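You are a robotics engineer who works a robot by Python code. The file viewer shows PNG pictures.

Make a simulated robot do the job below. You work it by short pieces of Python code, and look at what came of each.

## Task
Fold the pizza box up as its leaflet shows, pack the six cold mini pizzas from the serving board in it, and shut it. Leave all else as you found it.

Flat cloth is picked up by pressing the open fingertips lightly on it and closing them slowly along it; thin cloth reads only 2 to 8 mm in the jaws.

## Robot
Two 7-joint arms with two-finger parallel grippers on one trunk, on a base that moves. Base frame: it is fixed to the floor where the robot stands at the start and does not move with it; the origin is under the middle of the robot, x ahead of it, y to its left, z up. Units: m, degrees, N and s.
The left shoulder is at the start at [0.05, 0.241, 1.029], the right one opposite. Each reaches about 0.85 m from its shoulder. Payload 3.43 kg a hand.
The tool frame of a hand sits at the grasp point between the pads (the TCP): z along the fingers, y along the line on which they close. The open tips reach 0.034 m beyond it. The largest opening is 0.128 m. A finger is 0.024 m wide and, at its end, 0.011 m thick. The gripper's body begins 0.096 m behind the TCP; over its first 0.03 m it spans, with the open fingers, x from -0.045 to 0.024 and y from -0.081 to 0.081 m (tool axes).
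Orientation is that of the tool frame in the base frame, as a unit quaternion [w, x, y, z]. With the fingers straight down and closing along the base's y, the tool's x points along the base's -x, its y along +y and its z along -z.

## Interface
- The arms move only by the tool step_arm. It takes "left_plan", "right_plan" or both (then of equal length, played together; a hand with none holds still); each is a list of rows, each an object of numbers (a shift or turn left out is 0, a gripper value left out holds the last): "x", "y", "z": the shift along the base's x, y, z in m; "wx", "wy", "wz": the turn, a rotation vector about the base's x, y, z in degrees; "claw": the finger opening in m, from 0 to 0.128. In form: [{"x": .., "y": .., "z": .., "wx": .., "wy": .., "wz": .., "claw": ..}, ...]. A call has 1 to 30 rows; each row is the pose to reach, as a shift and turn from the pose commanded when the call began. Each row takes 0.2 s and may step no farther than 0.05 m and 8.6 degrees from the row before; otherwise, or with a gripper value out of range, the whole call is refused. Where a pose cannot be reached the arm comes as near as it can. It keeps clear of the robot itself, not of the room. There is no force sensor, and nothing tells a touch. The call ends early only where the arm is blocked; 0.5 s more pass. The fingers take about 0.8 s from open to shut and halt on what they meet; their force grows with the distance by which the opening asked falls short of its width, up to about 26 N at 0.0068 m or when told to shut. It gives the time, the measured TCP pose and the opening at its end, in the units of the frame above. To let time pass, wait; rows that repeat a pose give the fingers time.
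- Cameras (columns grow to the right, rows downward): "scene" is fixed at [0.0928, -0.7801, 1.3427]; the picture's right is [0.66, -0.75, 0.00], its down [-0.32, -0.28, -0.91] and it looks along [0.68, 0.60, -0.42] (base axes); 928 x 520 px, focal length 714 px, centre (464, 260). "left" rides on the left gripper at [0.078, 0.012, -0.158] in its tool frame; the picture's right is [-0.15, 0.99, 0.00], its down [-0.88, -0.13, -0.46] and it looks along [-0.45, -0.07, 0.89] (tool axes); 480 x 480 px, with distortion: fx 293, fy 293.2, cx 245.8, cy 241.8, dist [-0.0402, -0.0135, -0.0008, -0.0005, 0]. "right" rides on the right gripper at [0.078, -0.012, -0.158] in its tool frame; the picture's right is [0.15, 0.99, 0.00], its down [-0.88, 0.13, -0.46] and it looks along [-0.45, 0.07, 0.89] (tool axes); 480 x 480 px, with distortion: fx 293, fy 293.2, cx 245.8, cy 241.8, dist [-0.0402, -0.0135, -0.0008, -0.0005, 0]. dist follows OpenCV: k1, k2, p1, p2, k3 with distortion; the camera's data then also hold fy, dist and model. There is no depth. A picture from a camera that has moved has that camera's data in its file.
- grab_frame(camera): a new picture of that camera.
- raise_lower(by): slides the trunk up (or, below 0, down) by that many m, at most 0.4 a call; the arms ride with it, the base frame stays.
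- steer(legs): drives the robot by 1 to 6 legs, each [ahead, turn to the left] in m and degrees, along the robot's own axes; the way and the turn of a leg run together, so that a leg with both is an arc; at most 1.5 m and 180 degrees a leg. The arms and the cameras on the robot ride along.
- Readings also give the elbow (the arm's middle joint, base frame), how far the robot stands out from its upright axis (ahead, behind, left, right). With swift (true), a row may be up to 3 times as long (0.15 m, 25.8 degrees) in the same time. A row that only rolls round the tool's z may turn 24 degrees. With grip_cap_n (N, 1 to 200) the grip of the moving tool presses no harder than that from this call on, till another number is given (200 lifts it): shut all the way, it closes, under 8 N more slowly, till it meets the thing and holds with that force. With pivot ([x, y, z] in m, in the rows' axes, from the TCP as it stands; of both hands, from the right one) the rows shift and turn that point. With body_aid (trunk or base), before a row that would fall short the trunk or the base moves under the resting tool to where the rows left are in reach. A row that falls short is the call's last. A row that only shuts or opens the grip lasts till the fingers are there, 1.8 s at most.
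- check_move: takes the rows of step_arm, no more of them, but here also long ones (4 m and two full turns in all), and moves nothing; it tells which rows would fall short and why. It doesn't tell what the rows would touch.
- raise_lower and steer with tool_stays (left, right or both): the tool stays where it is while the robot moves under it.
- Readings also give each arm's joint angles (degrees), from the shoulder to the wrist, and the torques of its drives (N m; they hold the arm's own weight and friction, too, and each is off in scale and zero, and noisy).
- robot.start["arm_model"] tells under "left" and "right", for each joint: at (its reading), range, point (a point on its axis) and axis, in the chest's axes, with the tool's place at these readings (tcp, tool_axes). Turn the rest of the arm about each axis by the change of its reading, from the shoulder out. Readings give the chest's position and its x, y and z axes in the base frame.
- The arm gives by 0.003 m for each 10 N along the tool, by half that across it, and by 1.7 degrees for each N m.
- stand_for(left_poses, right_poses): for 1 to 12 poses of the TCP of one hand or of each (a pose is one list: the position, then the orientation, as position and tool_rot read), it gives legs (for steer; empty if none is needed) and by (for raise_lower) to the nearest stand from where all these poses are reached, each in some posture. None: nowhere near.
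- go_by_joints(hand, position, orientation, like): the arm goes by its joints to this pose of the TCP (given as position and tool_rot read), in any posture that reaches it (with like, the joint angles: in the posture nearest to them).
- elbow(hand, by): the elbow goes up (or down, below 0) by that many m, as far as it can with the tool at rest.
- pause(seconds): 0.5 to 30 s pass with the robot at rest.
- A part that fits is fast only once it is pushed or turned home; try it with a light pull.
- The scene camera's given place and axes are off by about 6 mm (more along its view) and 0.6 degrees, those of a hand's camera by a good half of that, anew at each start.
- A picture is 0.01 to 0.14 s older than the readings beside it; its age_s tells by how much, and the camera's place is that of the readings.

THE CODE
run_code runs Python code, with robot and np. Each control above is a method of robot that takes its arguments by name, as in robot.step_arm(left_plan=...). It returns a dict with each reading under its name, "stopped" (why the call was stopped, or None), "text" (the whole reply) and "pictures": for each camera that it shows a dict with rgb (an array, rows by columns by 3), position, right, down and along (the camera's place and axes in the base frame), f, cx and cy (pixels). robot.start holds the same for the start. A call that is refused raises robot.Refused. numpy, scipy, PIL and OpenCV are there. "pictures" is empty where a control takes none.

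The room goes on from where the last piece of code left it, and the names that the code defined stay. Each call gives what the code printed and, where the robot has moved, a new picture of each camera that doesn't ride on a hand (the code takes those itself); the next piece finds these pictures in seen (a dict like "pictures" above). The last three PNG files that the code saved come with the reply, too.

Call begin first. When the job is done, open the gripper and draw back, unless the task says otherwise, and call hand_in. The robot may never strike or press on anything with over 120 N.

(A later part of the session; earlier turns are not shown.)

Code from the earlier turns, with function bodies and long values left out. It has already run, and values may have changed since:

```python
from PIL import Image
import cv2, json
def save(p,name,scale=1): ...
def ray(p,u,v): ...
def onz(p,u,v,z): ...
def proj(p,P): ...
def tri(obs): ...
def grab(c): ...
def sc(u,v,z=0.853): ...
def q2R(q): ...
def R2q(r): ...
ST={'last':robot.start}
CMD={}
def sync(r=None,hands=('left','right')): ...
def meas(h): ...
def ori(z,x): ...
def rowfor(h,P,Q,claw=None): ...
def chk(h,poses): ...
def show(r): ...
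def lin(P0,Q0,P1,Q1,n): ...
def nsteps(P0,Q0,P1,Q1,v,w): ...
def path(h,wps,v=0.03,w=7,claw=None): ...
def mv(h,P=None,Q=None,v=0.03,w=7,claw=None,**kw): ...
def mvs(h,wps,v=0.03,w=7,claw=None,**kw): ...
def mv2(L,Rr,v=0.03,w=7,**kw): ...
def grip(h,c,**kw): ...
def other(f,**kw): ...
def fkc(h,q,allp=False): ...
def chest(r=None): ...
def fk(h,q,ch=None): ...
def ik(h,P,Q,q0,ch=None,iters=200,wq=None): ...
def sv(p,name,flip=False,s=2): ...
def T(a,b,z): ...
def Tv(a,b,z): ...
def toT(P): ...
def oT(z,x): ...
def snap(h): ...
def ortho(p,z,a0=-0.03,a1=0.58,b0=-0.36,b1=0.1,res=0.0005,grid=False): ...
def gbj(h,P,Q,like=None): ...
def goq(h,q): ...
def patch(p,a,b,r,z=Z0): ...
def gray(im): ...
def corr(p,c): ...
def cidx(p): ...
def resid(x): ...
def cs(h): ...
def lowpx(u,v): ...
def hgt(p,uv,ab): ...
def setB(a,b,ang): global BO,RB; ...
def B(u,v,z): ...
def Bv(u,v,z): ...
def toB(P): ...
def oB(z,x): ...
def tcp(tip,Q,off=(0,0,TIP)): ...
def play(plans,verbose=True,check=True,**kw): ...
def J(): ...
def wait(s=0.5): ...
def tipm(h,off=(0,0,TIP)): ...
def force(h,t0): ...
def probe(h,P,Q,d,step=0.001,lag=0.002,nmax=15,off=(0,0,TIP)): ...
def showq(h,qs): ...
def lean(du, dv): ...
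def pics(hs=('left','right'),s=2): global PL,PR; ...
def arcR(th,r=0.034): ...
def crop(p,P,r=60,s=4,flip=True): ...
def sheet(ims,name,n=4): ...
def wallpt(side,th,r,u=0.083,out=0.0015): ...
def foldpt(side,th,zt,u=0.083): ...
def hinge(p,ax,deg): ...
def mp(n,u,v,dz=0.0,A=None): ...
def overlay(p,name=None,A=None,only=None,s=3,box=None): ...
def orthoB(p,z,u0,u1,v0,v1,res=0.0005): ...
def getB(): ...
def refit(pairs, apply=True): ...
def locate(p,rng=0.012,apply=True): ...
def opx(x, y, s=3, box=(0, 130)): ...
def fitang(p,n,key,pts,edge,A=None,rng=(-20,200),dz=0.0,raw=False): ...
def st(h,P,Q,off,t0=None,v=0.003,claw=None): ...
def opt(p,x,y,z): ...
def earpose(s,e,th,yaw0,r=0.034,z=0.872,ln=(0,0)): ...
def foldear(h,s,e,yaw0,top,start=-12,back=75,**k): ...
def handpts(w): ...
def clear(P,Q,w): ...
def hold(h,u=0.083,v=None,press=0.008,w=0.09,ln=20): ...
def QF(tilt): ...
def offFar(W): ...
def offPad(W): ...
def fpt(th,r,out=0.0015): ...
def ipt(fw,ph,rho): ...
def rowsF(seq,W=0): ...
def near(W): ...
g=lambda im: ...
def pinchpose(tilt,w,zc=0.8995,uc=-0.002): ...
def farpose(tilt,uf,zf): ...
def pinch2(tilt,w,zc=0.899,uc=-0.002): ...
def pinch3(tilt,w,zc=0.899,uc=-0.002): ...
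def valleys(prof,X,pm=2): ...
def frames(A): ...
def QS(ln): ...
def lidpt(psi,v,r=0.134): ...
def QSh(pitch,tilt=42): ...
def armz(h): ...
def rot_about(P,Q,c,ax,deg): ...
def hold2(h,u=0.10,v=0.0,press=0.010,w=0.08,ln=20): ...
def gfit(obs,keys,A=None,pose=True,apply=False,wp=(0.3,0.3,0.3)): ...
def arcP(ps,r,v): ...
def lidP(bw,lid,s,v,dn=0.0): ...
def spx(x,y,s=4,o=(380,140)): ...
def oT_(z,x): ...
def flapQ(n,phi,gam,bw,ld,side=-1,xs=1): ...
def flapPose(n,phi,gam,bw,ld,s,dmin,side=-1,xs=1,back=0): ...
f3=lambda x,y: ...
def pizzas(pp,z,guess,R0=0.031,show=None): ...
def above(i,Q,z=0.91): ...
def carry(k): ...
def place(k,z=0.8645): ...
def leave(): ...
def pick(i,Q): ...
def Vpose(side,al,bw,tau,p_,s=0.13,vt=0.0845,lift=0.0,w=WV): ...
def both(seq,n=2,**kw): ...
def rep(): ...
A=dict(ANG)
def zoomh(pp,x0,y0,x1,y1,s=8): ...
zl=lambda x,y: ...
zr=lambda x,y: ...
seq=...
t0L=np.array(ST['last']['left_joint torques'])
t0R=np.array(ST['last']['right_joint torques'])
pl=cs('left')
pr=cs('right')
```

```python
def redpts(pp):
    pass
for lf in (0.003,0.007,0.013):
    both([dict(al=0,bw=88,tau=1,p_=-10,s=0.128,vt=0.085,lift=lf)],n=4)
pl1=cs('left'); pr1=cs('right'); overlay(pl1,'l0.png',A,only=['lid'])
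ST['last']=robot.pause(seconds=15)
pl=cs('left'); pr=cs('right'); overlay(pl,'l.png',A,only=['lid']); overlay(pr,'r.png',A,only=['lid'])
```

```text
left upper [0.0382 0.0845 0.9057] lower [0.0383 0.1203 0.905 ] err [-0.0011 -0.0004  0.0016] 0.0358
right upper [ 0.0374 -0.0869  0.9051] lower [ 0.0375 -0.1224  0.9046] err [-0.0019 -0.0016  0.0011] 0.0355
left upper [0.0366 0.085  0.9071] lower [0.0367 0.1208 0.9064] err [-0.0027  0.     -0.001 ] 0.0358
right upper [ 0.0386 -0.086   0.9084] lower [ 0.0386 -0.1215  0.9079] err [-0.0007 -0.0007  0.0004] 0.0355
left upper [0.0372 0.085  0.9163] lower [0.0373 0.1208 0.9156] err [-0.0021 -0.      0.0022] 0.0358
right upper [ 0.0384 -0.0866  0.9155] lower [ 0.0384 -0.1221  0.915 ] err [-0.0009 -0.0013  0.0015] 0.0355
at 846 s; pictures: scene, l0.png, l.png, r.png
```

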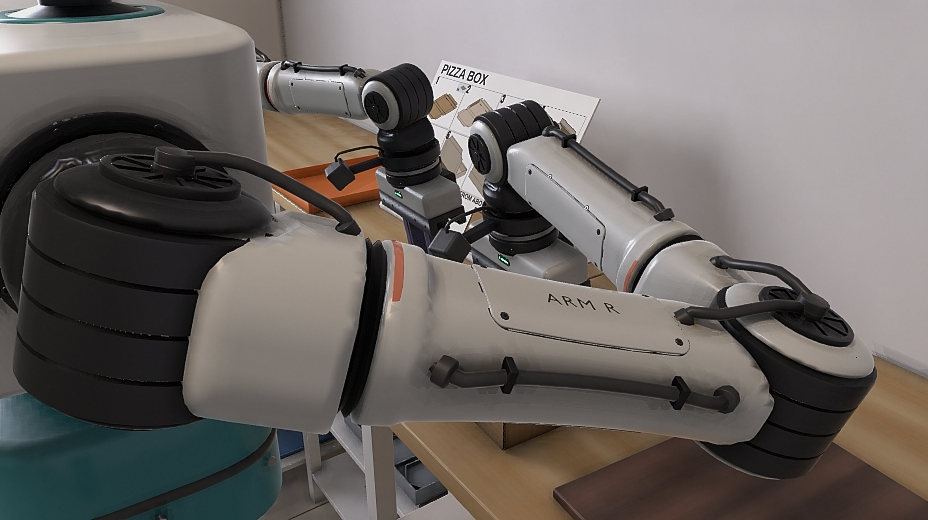

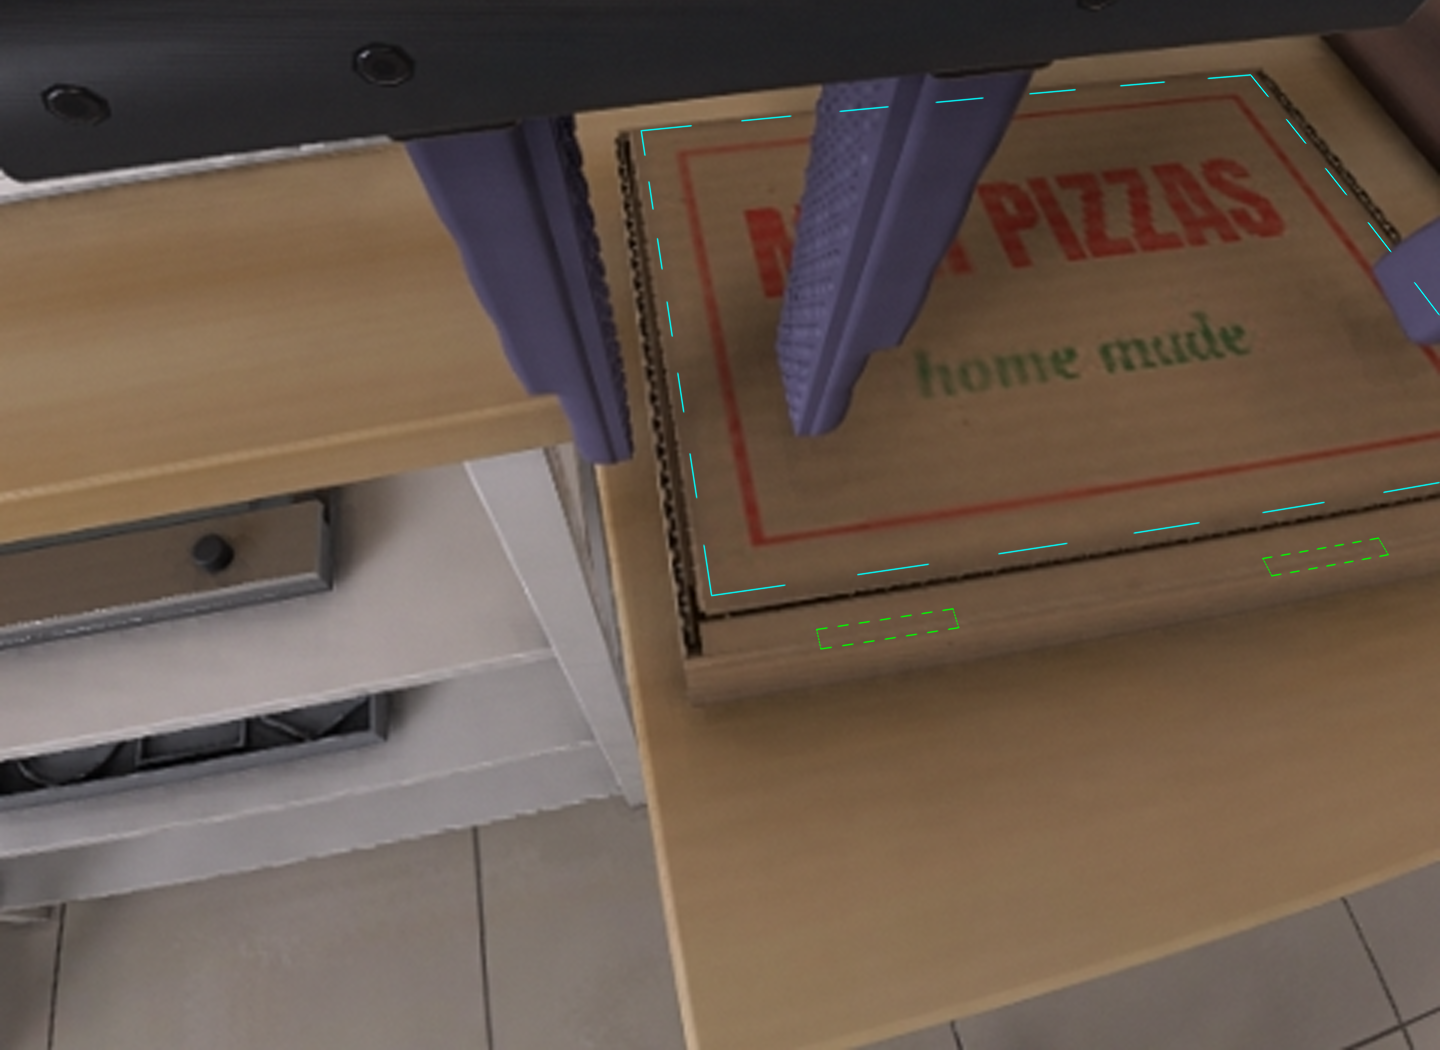

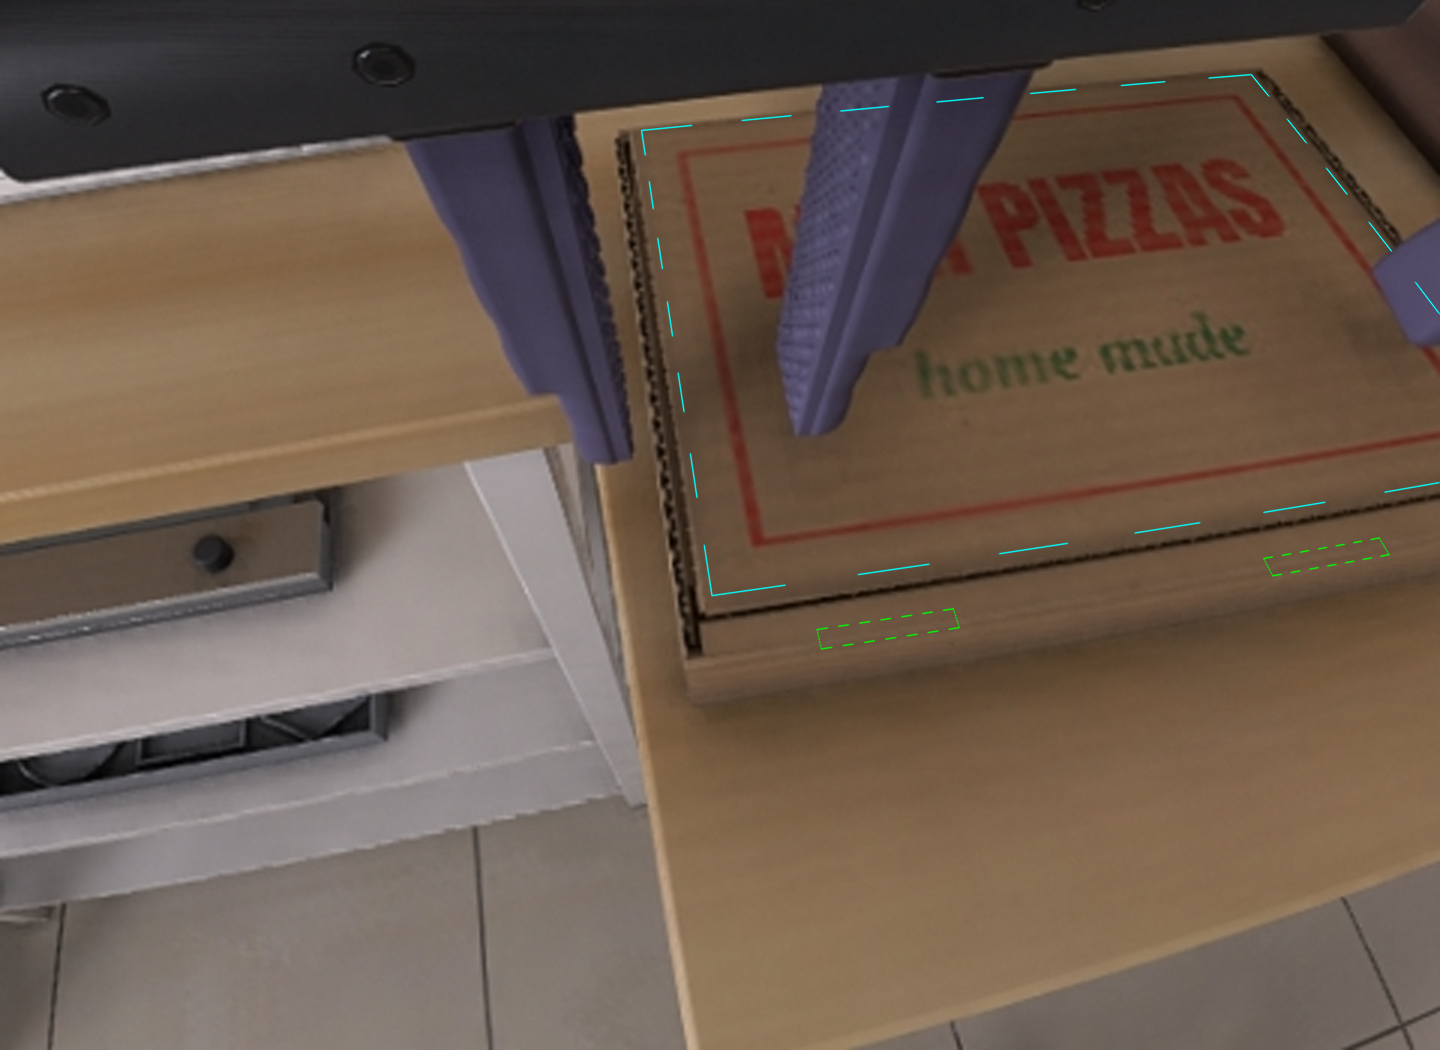

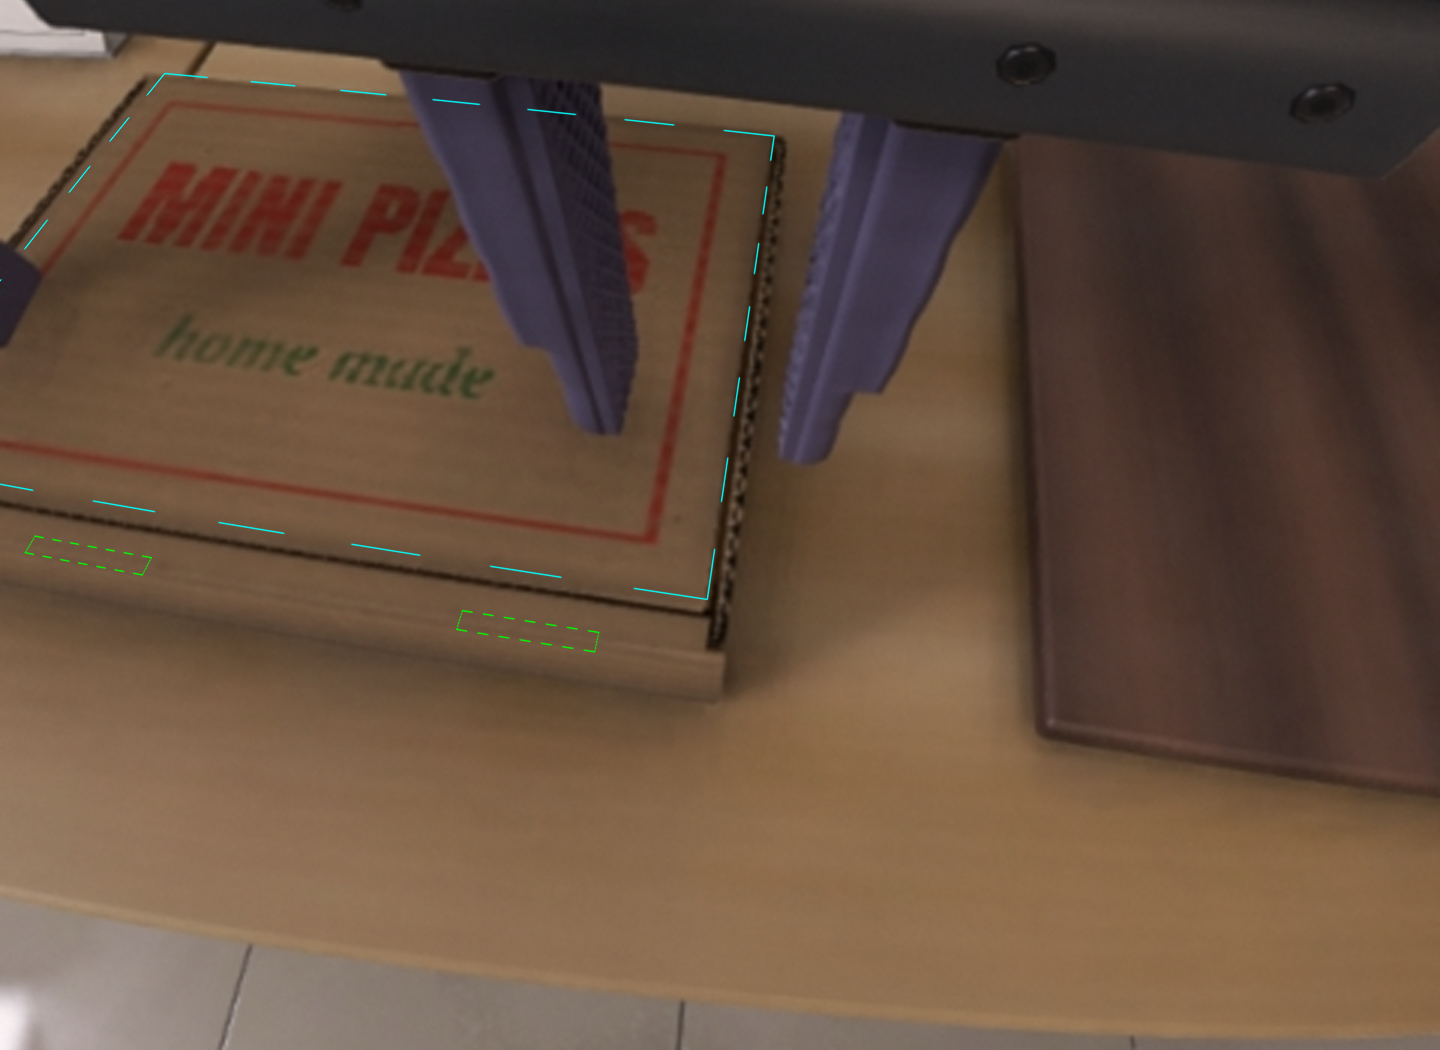

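```python
PL,QL=CMD['left']; PR,QR=CMD['right']
mv2((PL+Bv(0,0.01,0.07),QL),(PR+Bv(0,-0.01,0.07),QR),v=0.015,verbose=False)
QL2=oB(lean(5,-25),(-0.3,0.95,0)); QR2=oB(lean(20,55),(-0.3,-0.6,-0.5))
mv('left',B(0.06,0.25,1.05),QL2,v=0.025,claw=0.11,verbose=False)
mv('right',B(0.06,-0.25,1.0),oB(lean(0,35),(-0.3,-0.95,0)),v=0.025,claw=0.11); armz('right'); J()
ST['last']=robot.pause(seconds=20)
pl=cs('left'); pr=cs('right'); p=cs('scene')
sheet_=np.hstack([cv2.resize(pl['rgb'][::-1,::-1][130:],None,fx=2,fy=2,interpolation=cv2.INTER_CUBIC),cv2.resize(pr['rgb'][::-1,::-1][130:],None,fx=2,fy=2,interpolation=cv2.INTER_CUBIC)])
Image.fromarray(sheet_).save('h.png')
Image.fromarray(np.vstack([robot.start['pictures']['scene']['rgb'],p['rgb']])).save('cmp.png')
overlay(p,'s.png',A,only=['lid'],s=4,box=(380,240,700,470))
```

```text
t=852.8 | l [ 0.7296 -0.0982  1.0494] w=0.1104 err=[-0.9  0.  -0.6] 0.6deg | r [ 0.5751 -0.5752  0.9999] w=0.1095 err=[-1.3 -1.3 -0.1] 0.2deg
right elbow [-0.133 -0.694  1.162] wrist [ 0.108 -0.516  1.194] chest z 1.2115
L [77.2, 71.9, -64.9, 103.0, 108.6, -86.8, -41.9] R [66.0, 66.5, -64.3, 110.3, 108.5, -72.6, -28.1]
at 873 s; pictures: scene, h.png, cmp.png, s.png
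```

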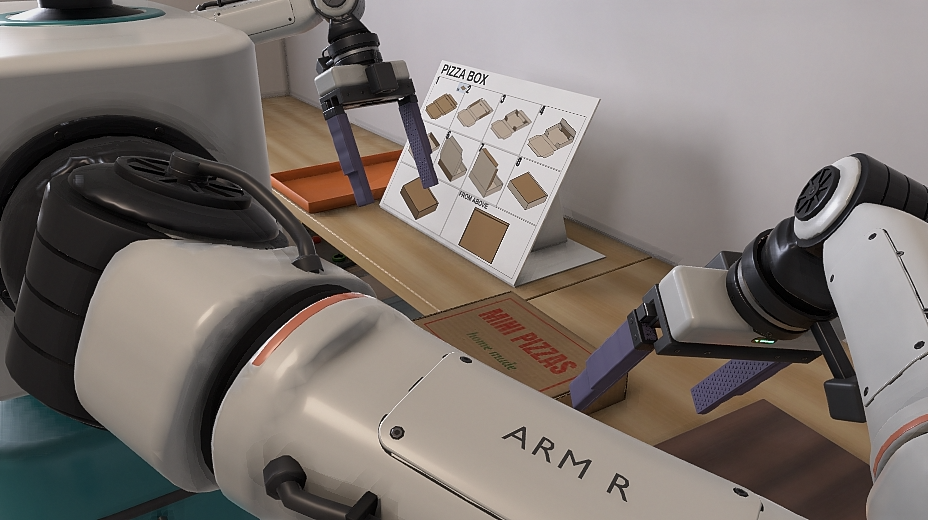

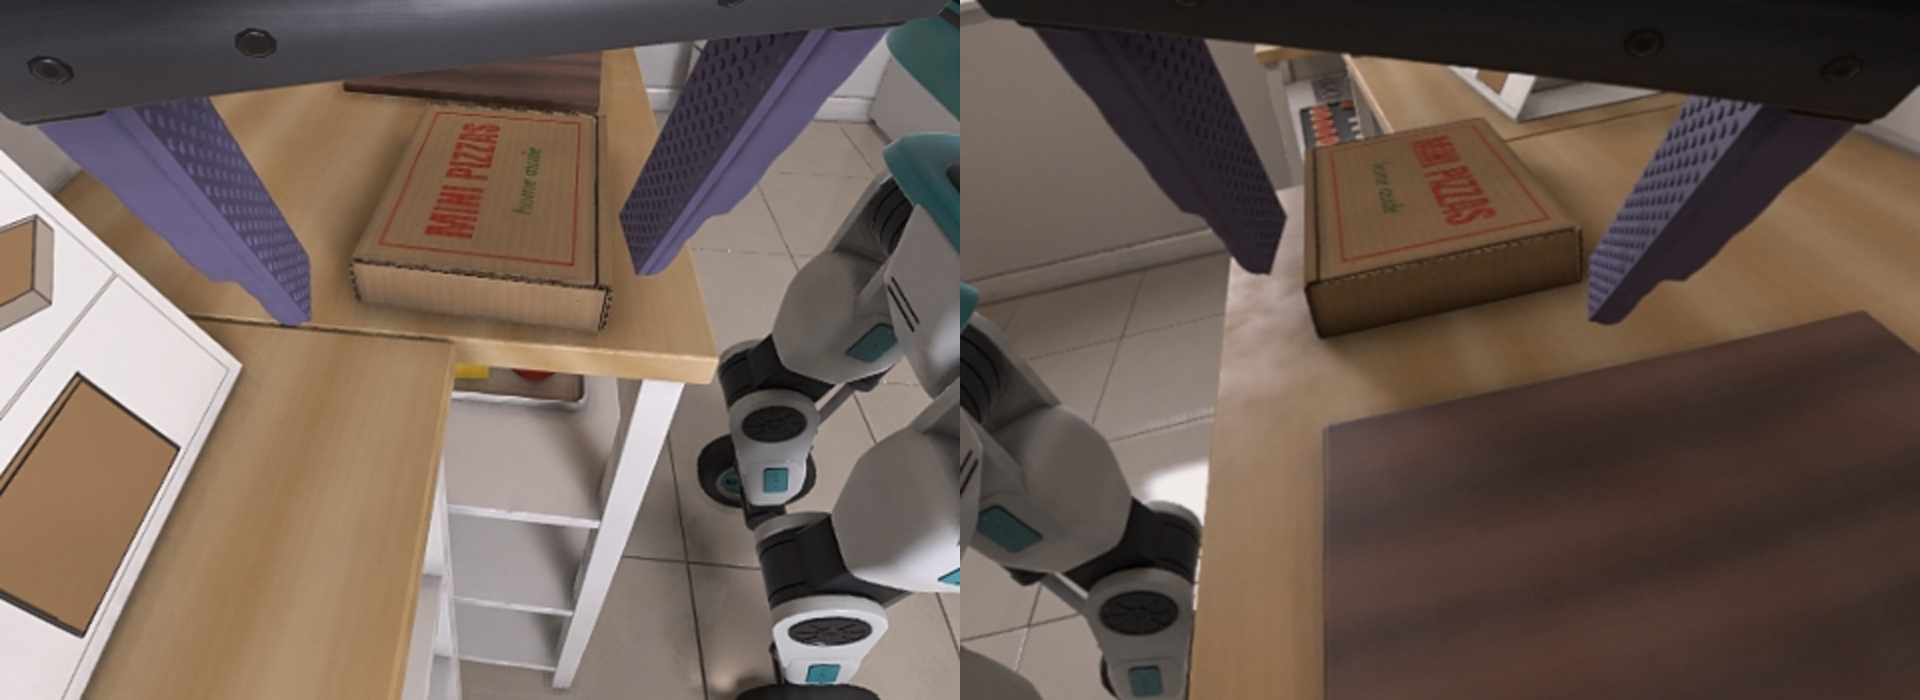

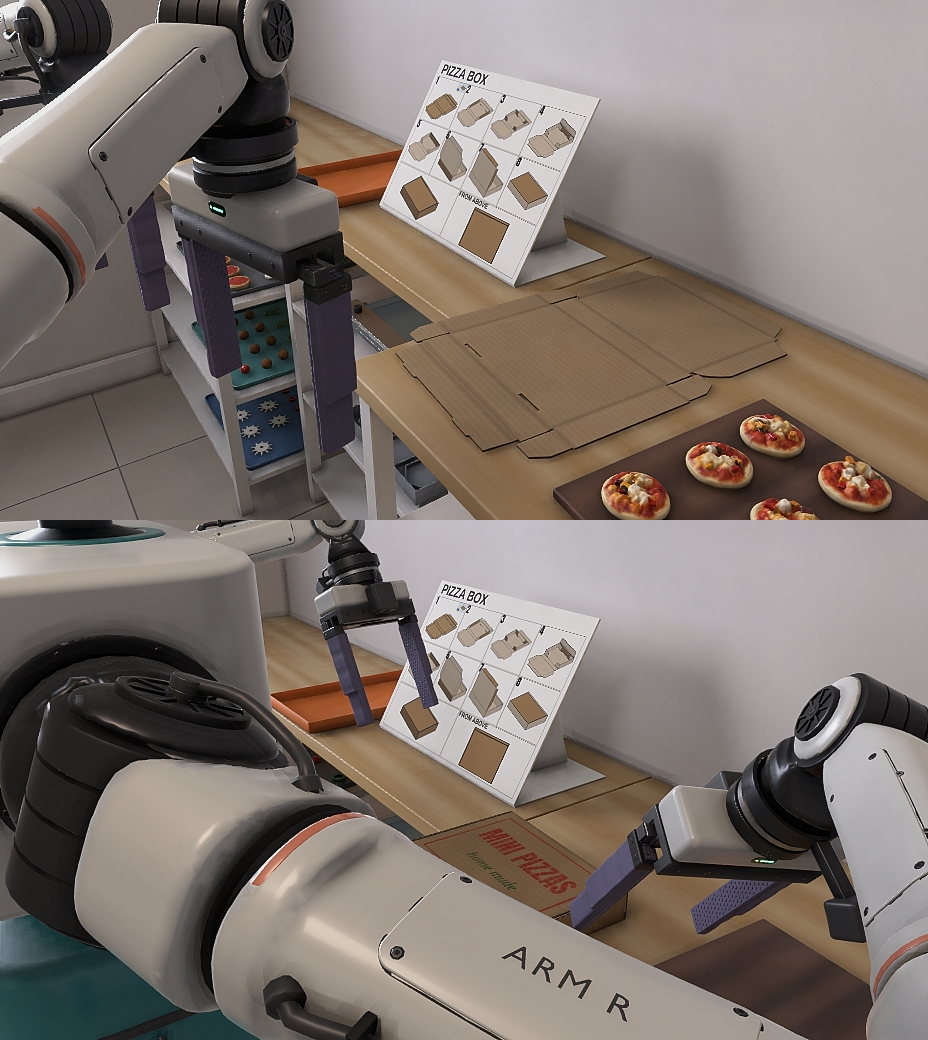

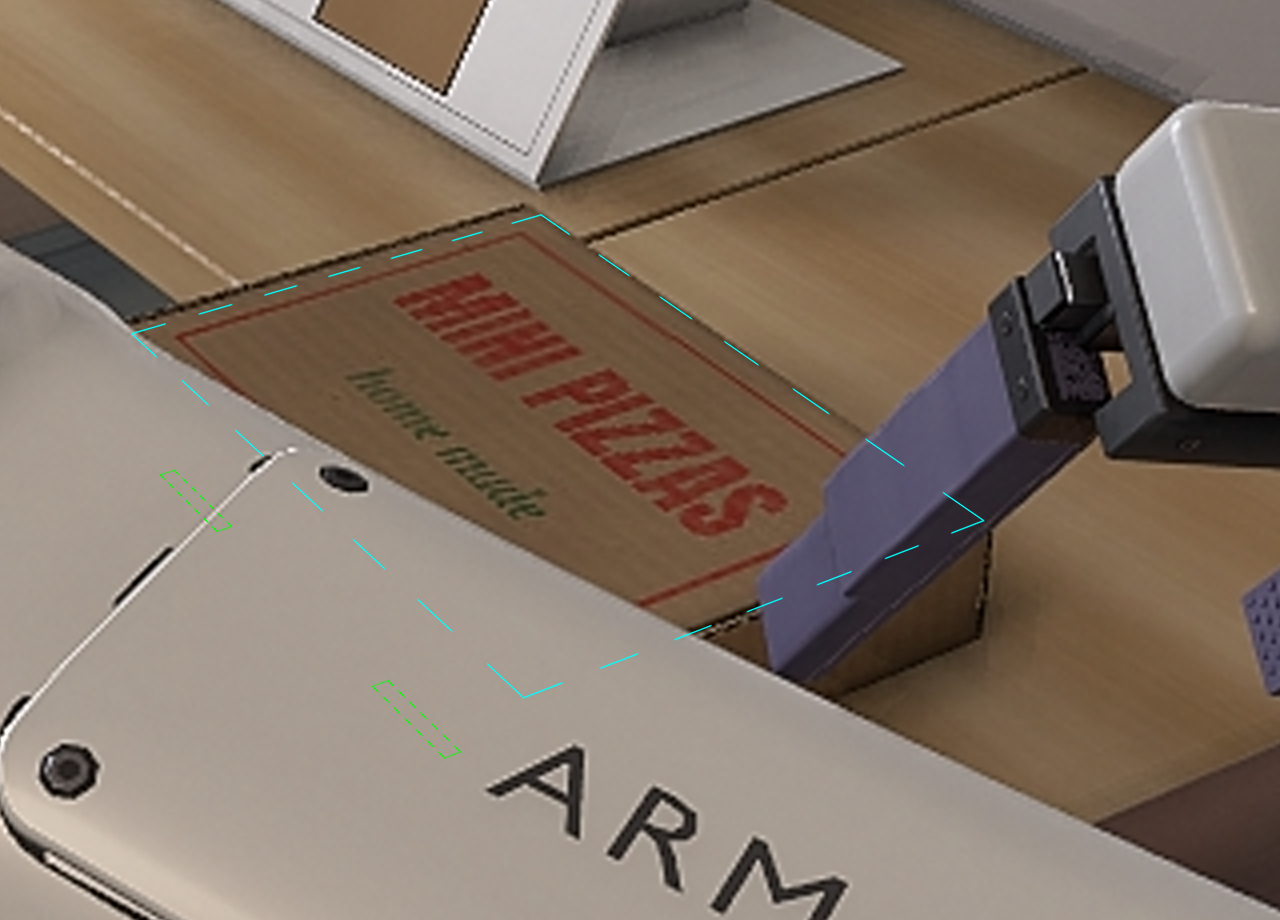

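```python
mv('right',B(0.05,-0.24,1.08),oB(lean(0,15),(-0.5,-0.85,0)),v=0.025,verbose=False)
other('steer',legs=[[-0.22,0]])
p=cs('scene'); Image.fromarray(cv2.resize(p['rgb'][230:500,360:760],None,fx=3.5,fy=3.5,interpolation=cv2.INTER_CUBIC)).save('s.png')
pl=cs('left'); pr=cs('right')
Image.fromarray(np.hstack([cv2.resize(x['rgb'][::-1,::-1][130:],None,fx=2,fy=2,interpolation=cv2.INTER_CUBIC) for x in (pl,pr)])).save('h.png')
```

```text
t=876.7 | l [ 0.5175 -0.0374  1.0505] w=0.1104 err=[0. 0. 0.] 0.0deg | r [ 0.3581 -0.5016  1.081 ] w=0.1095 err=[0. 0. 0.] 0.0deg
at 877 s; pictures: scene, s.png, h.png
```

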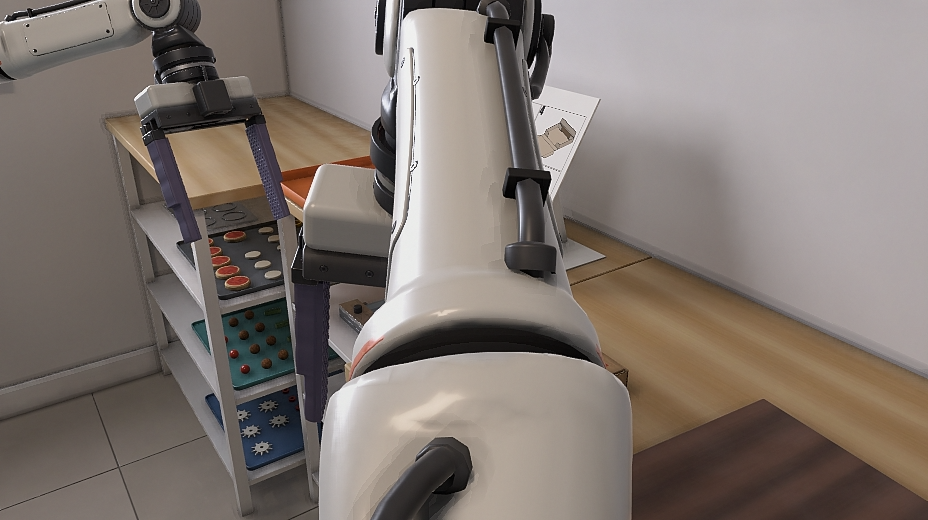

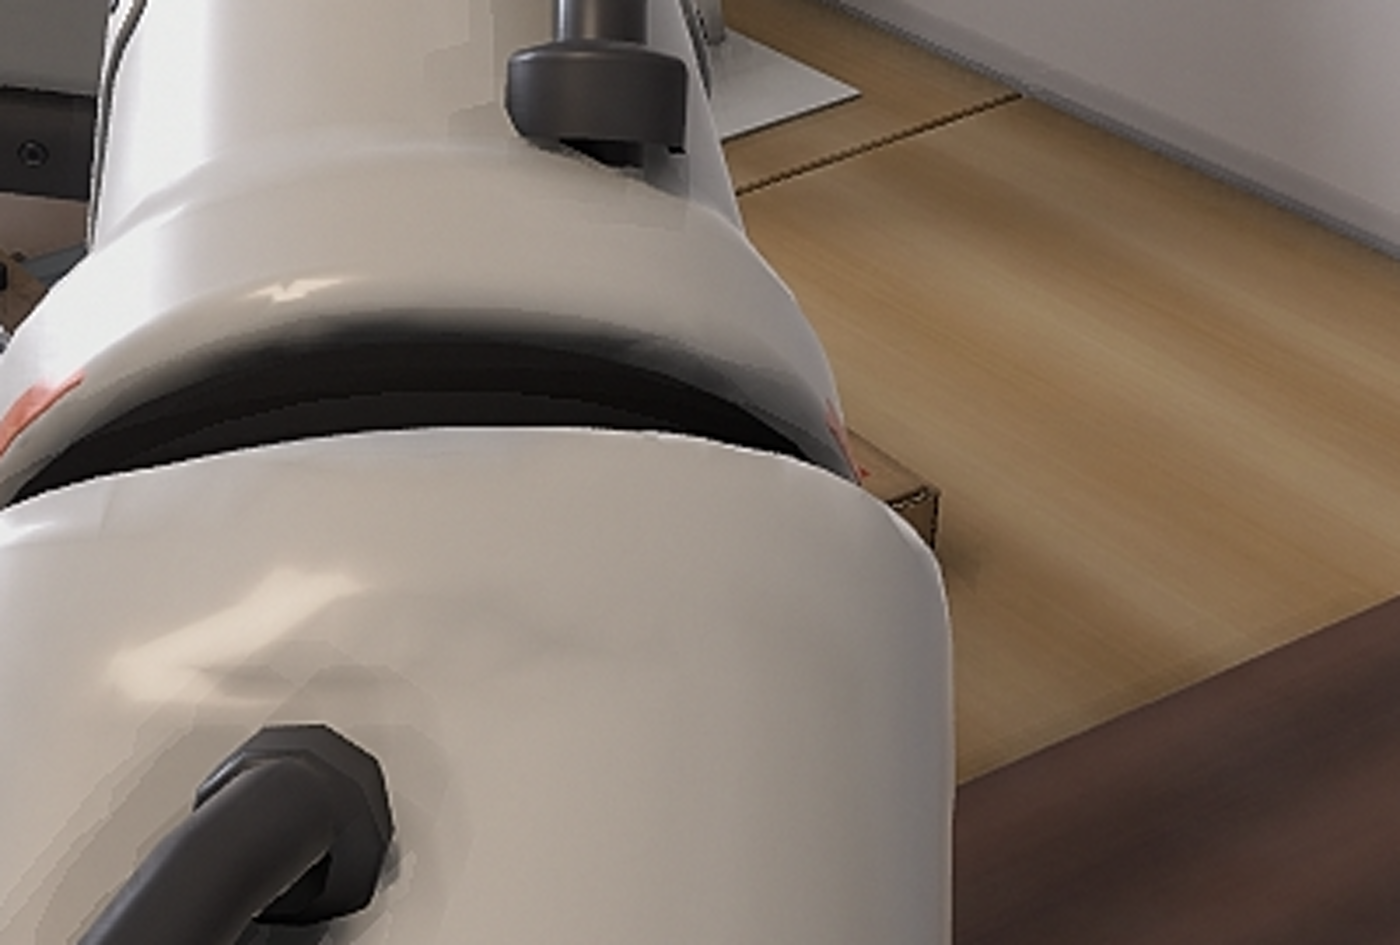

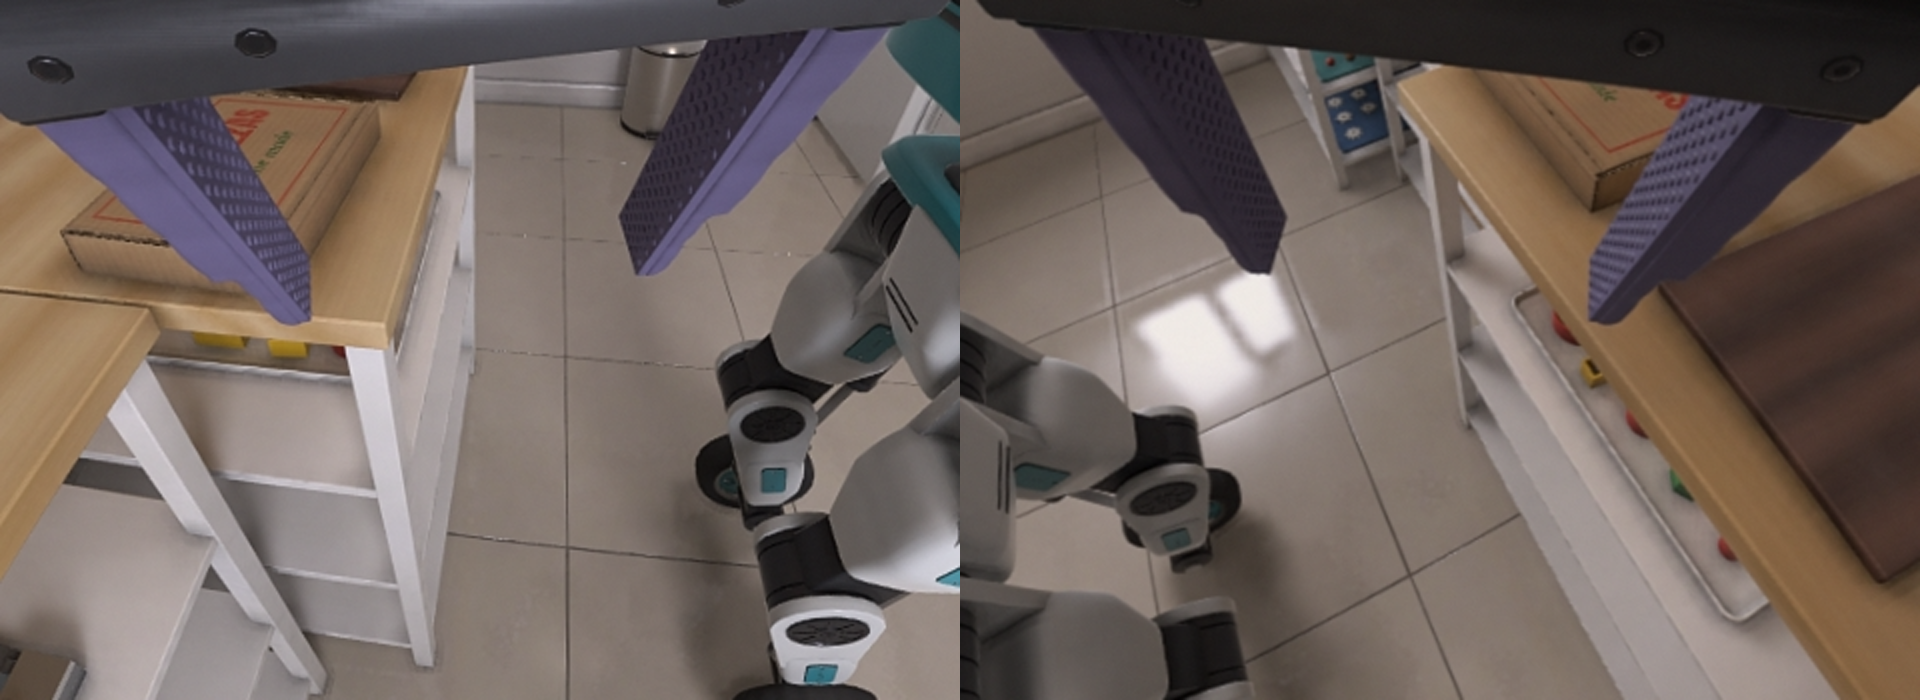

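Request:
hand_in()

```text
Handed in.
```

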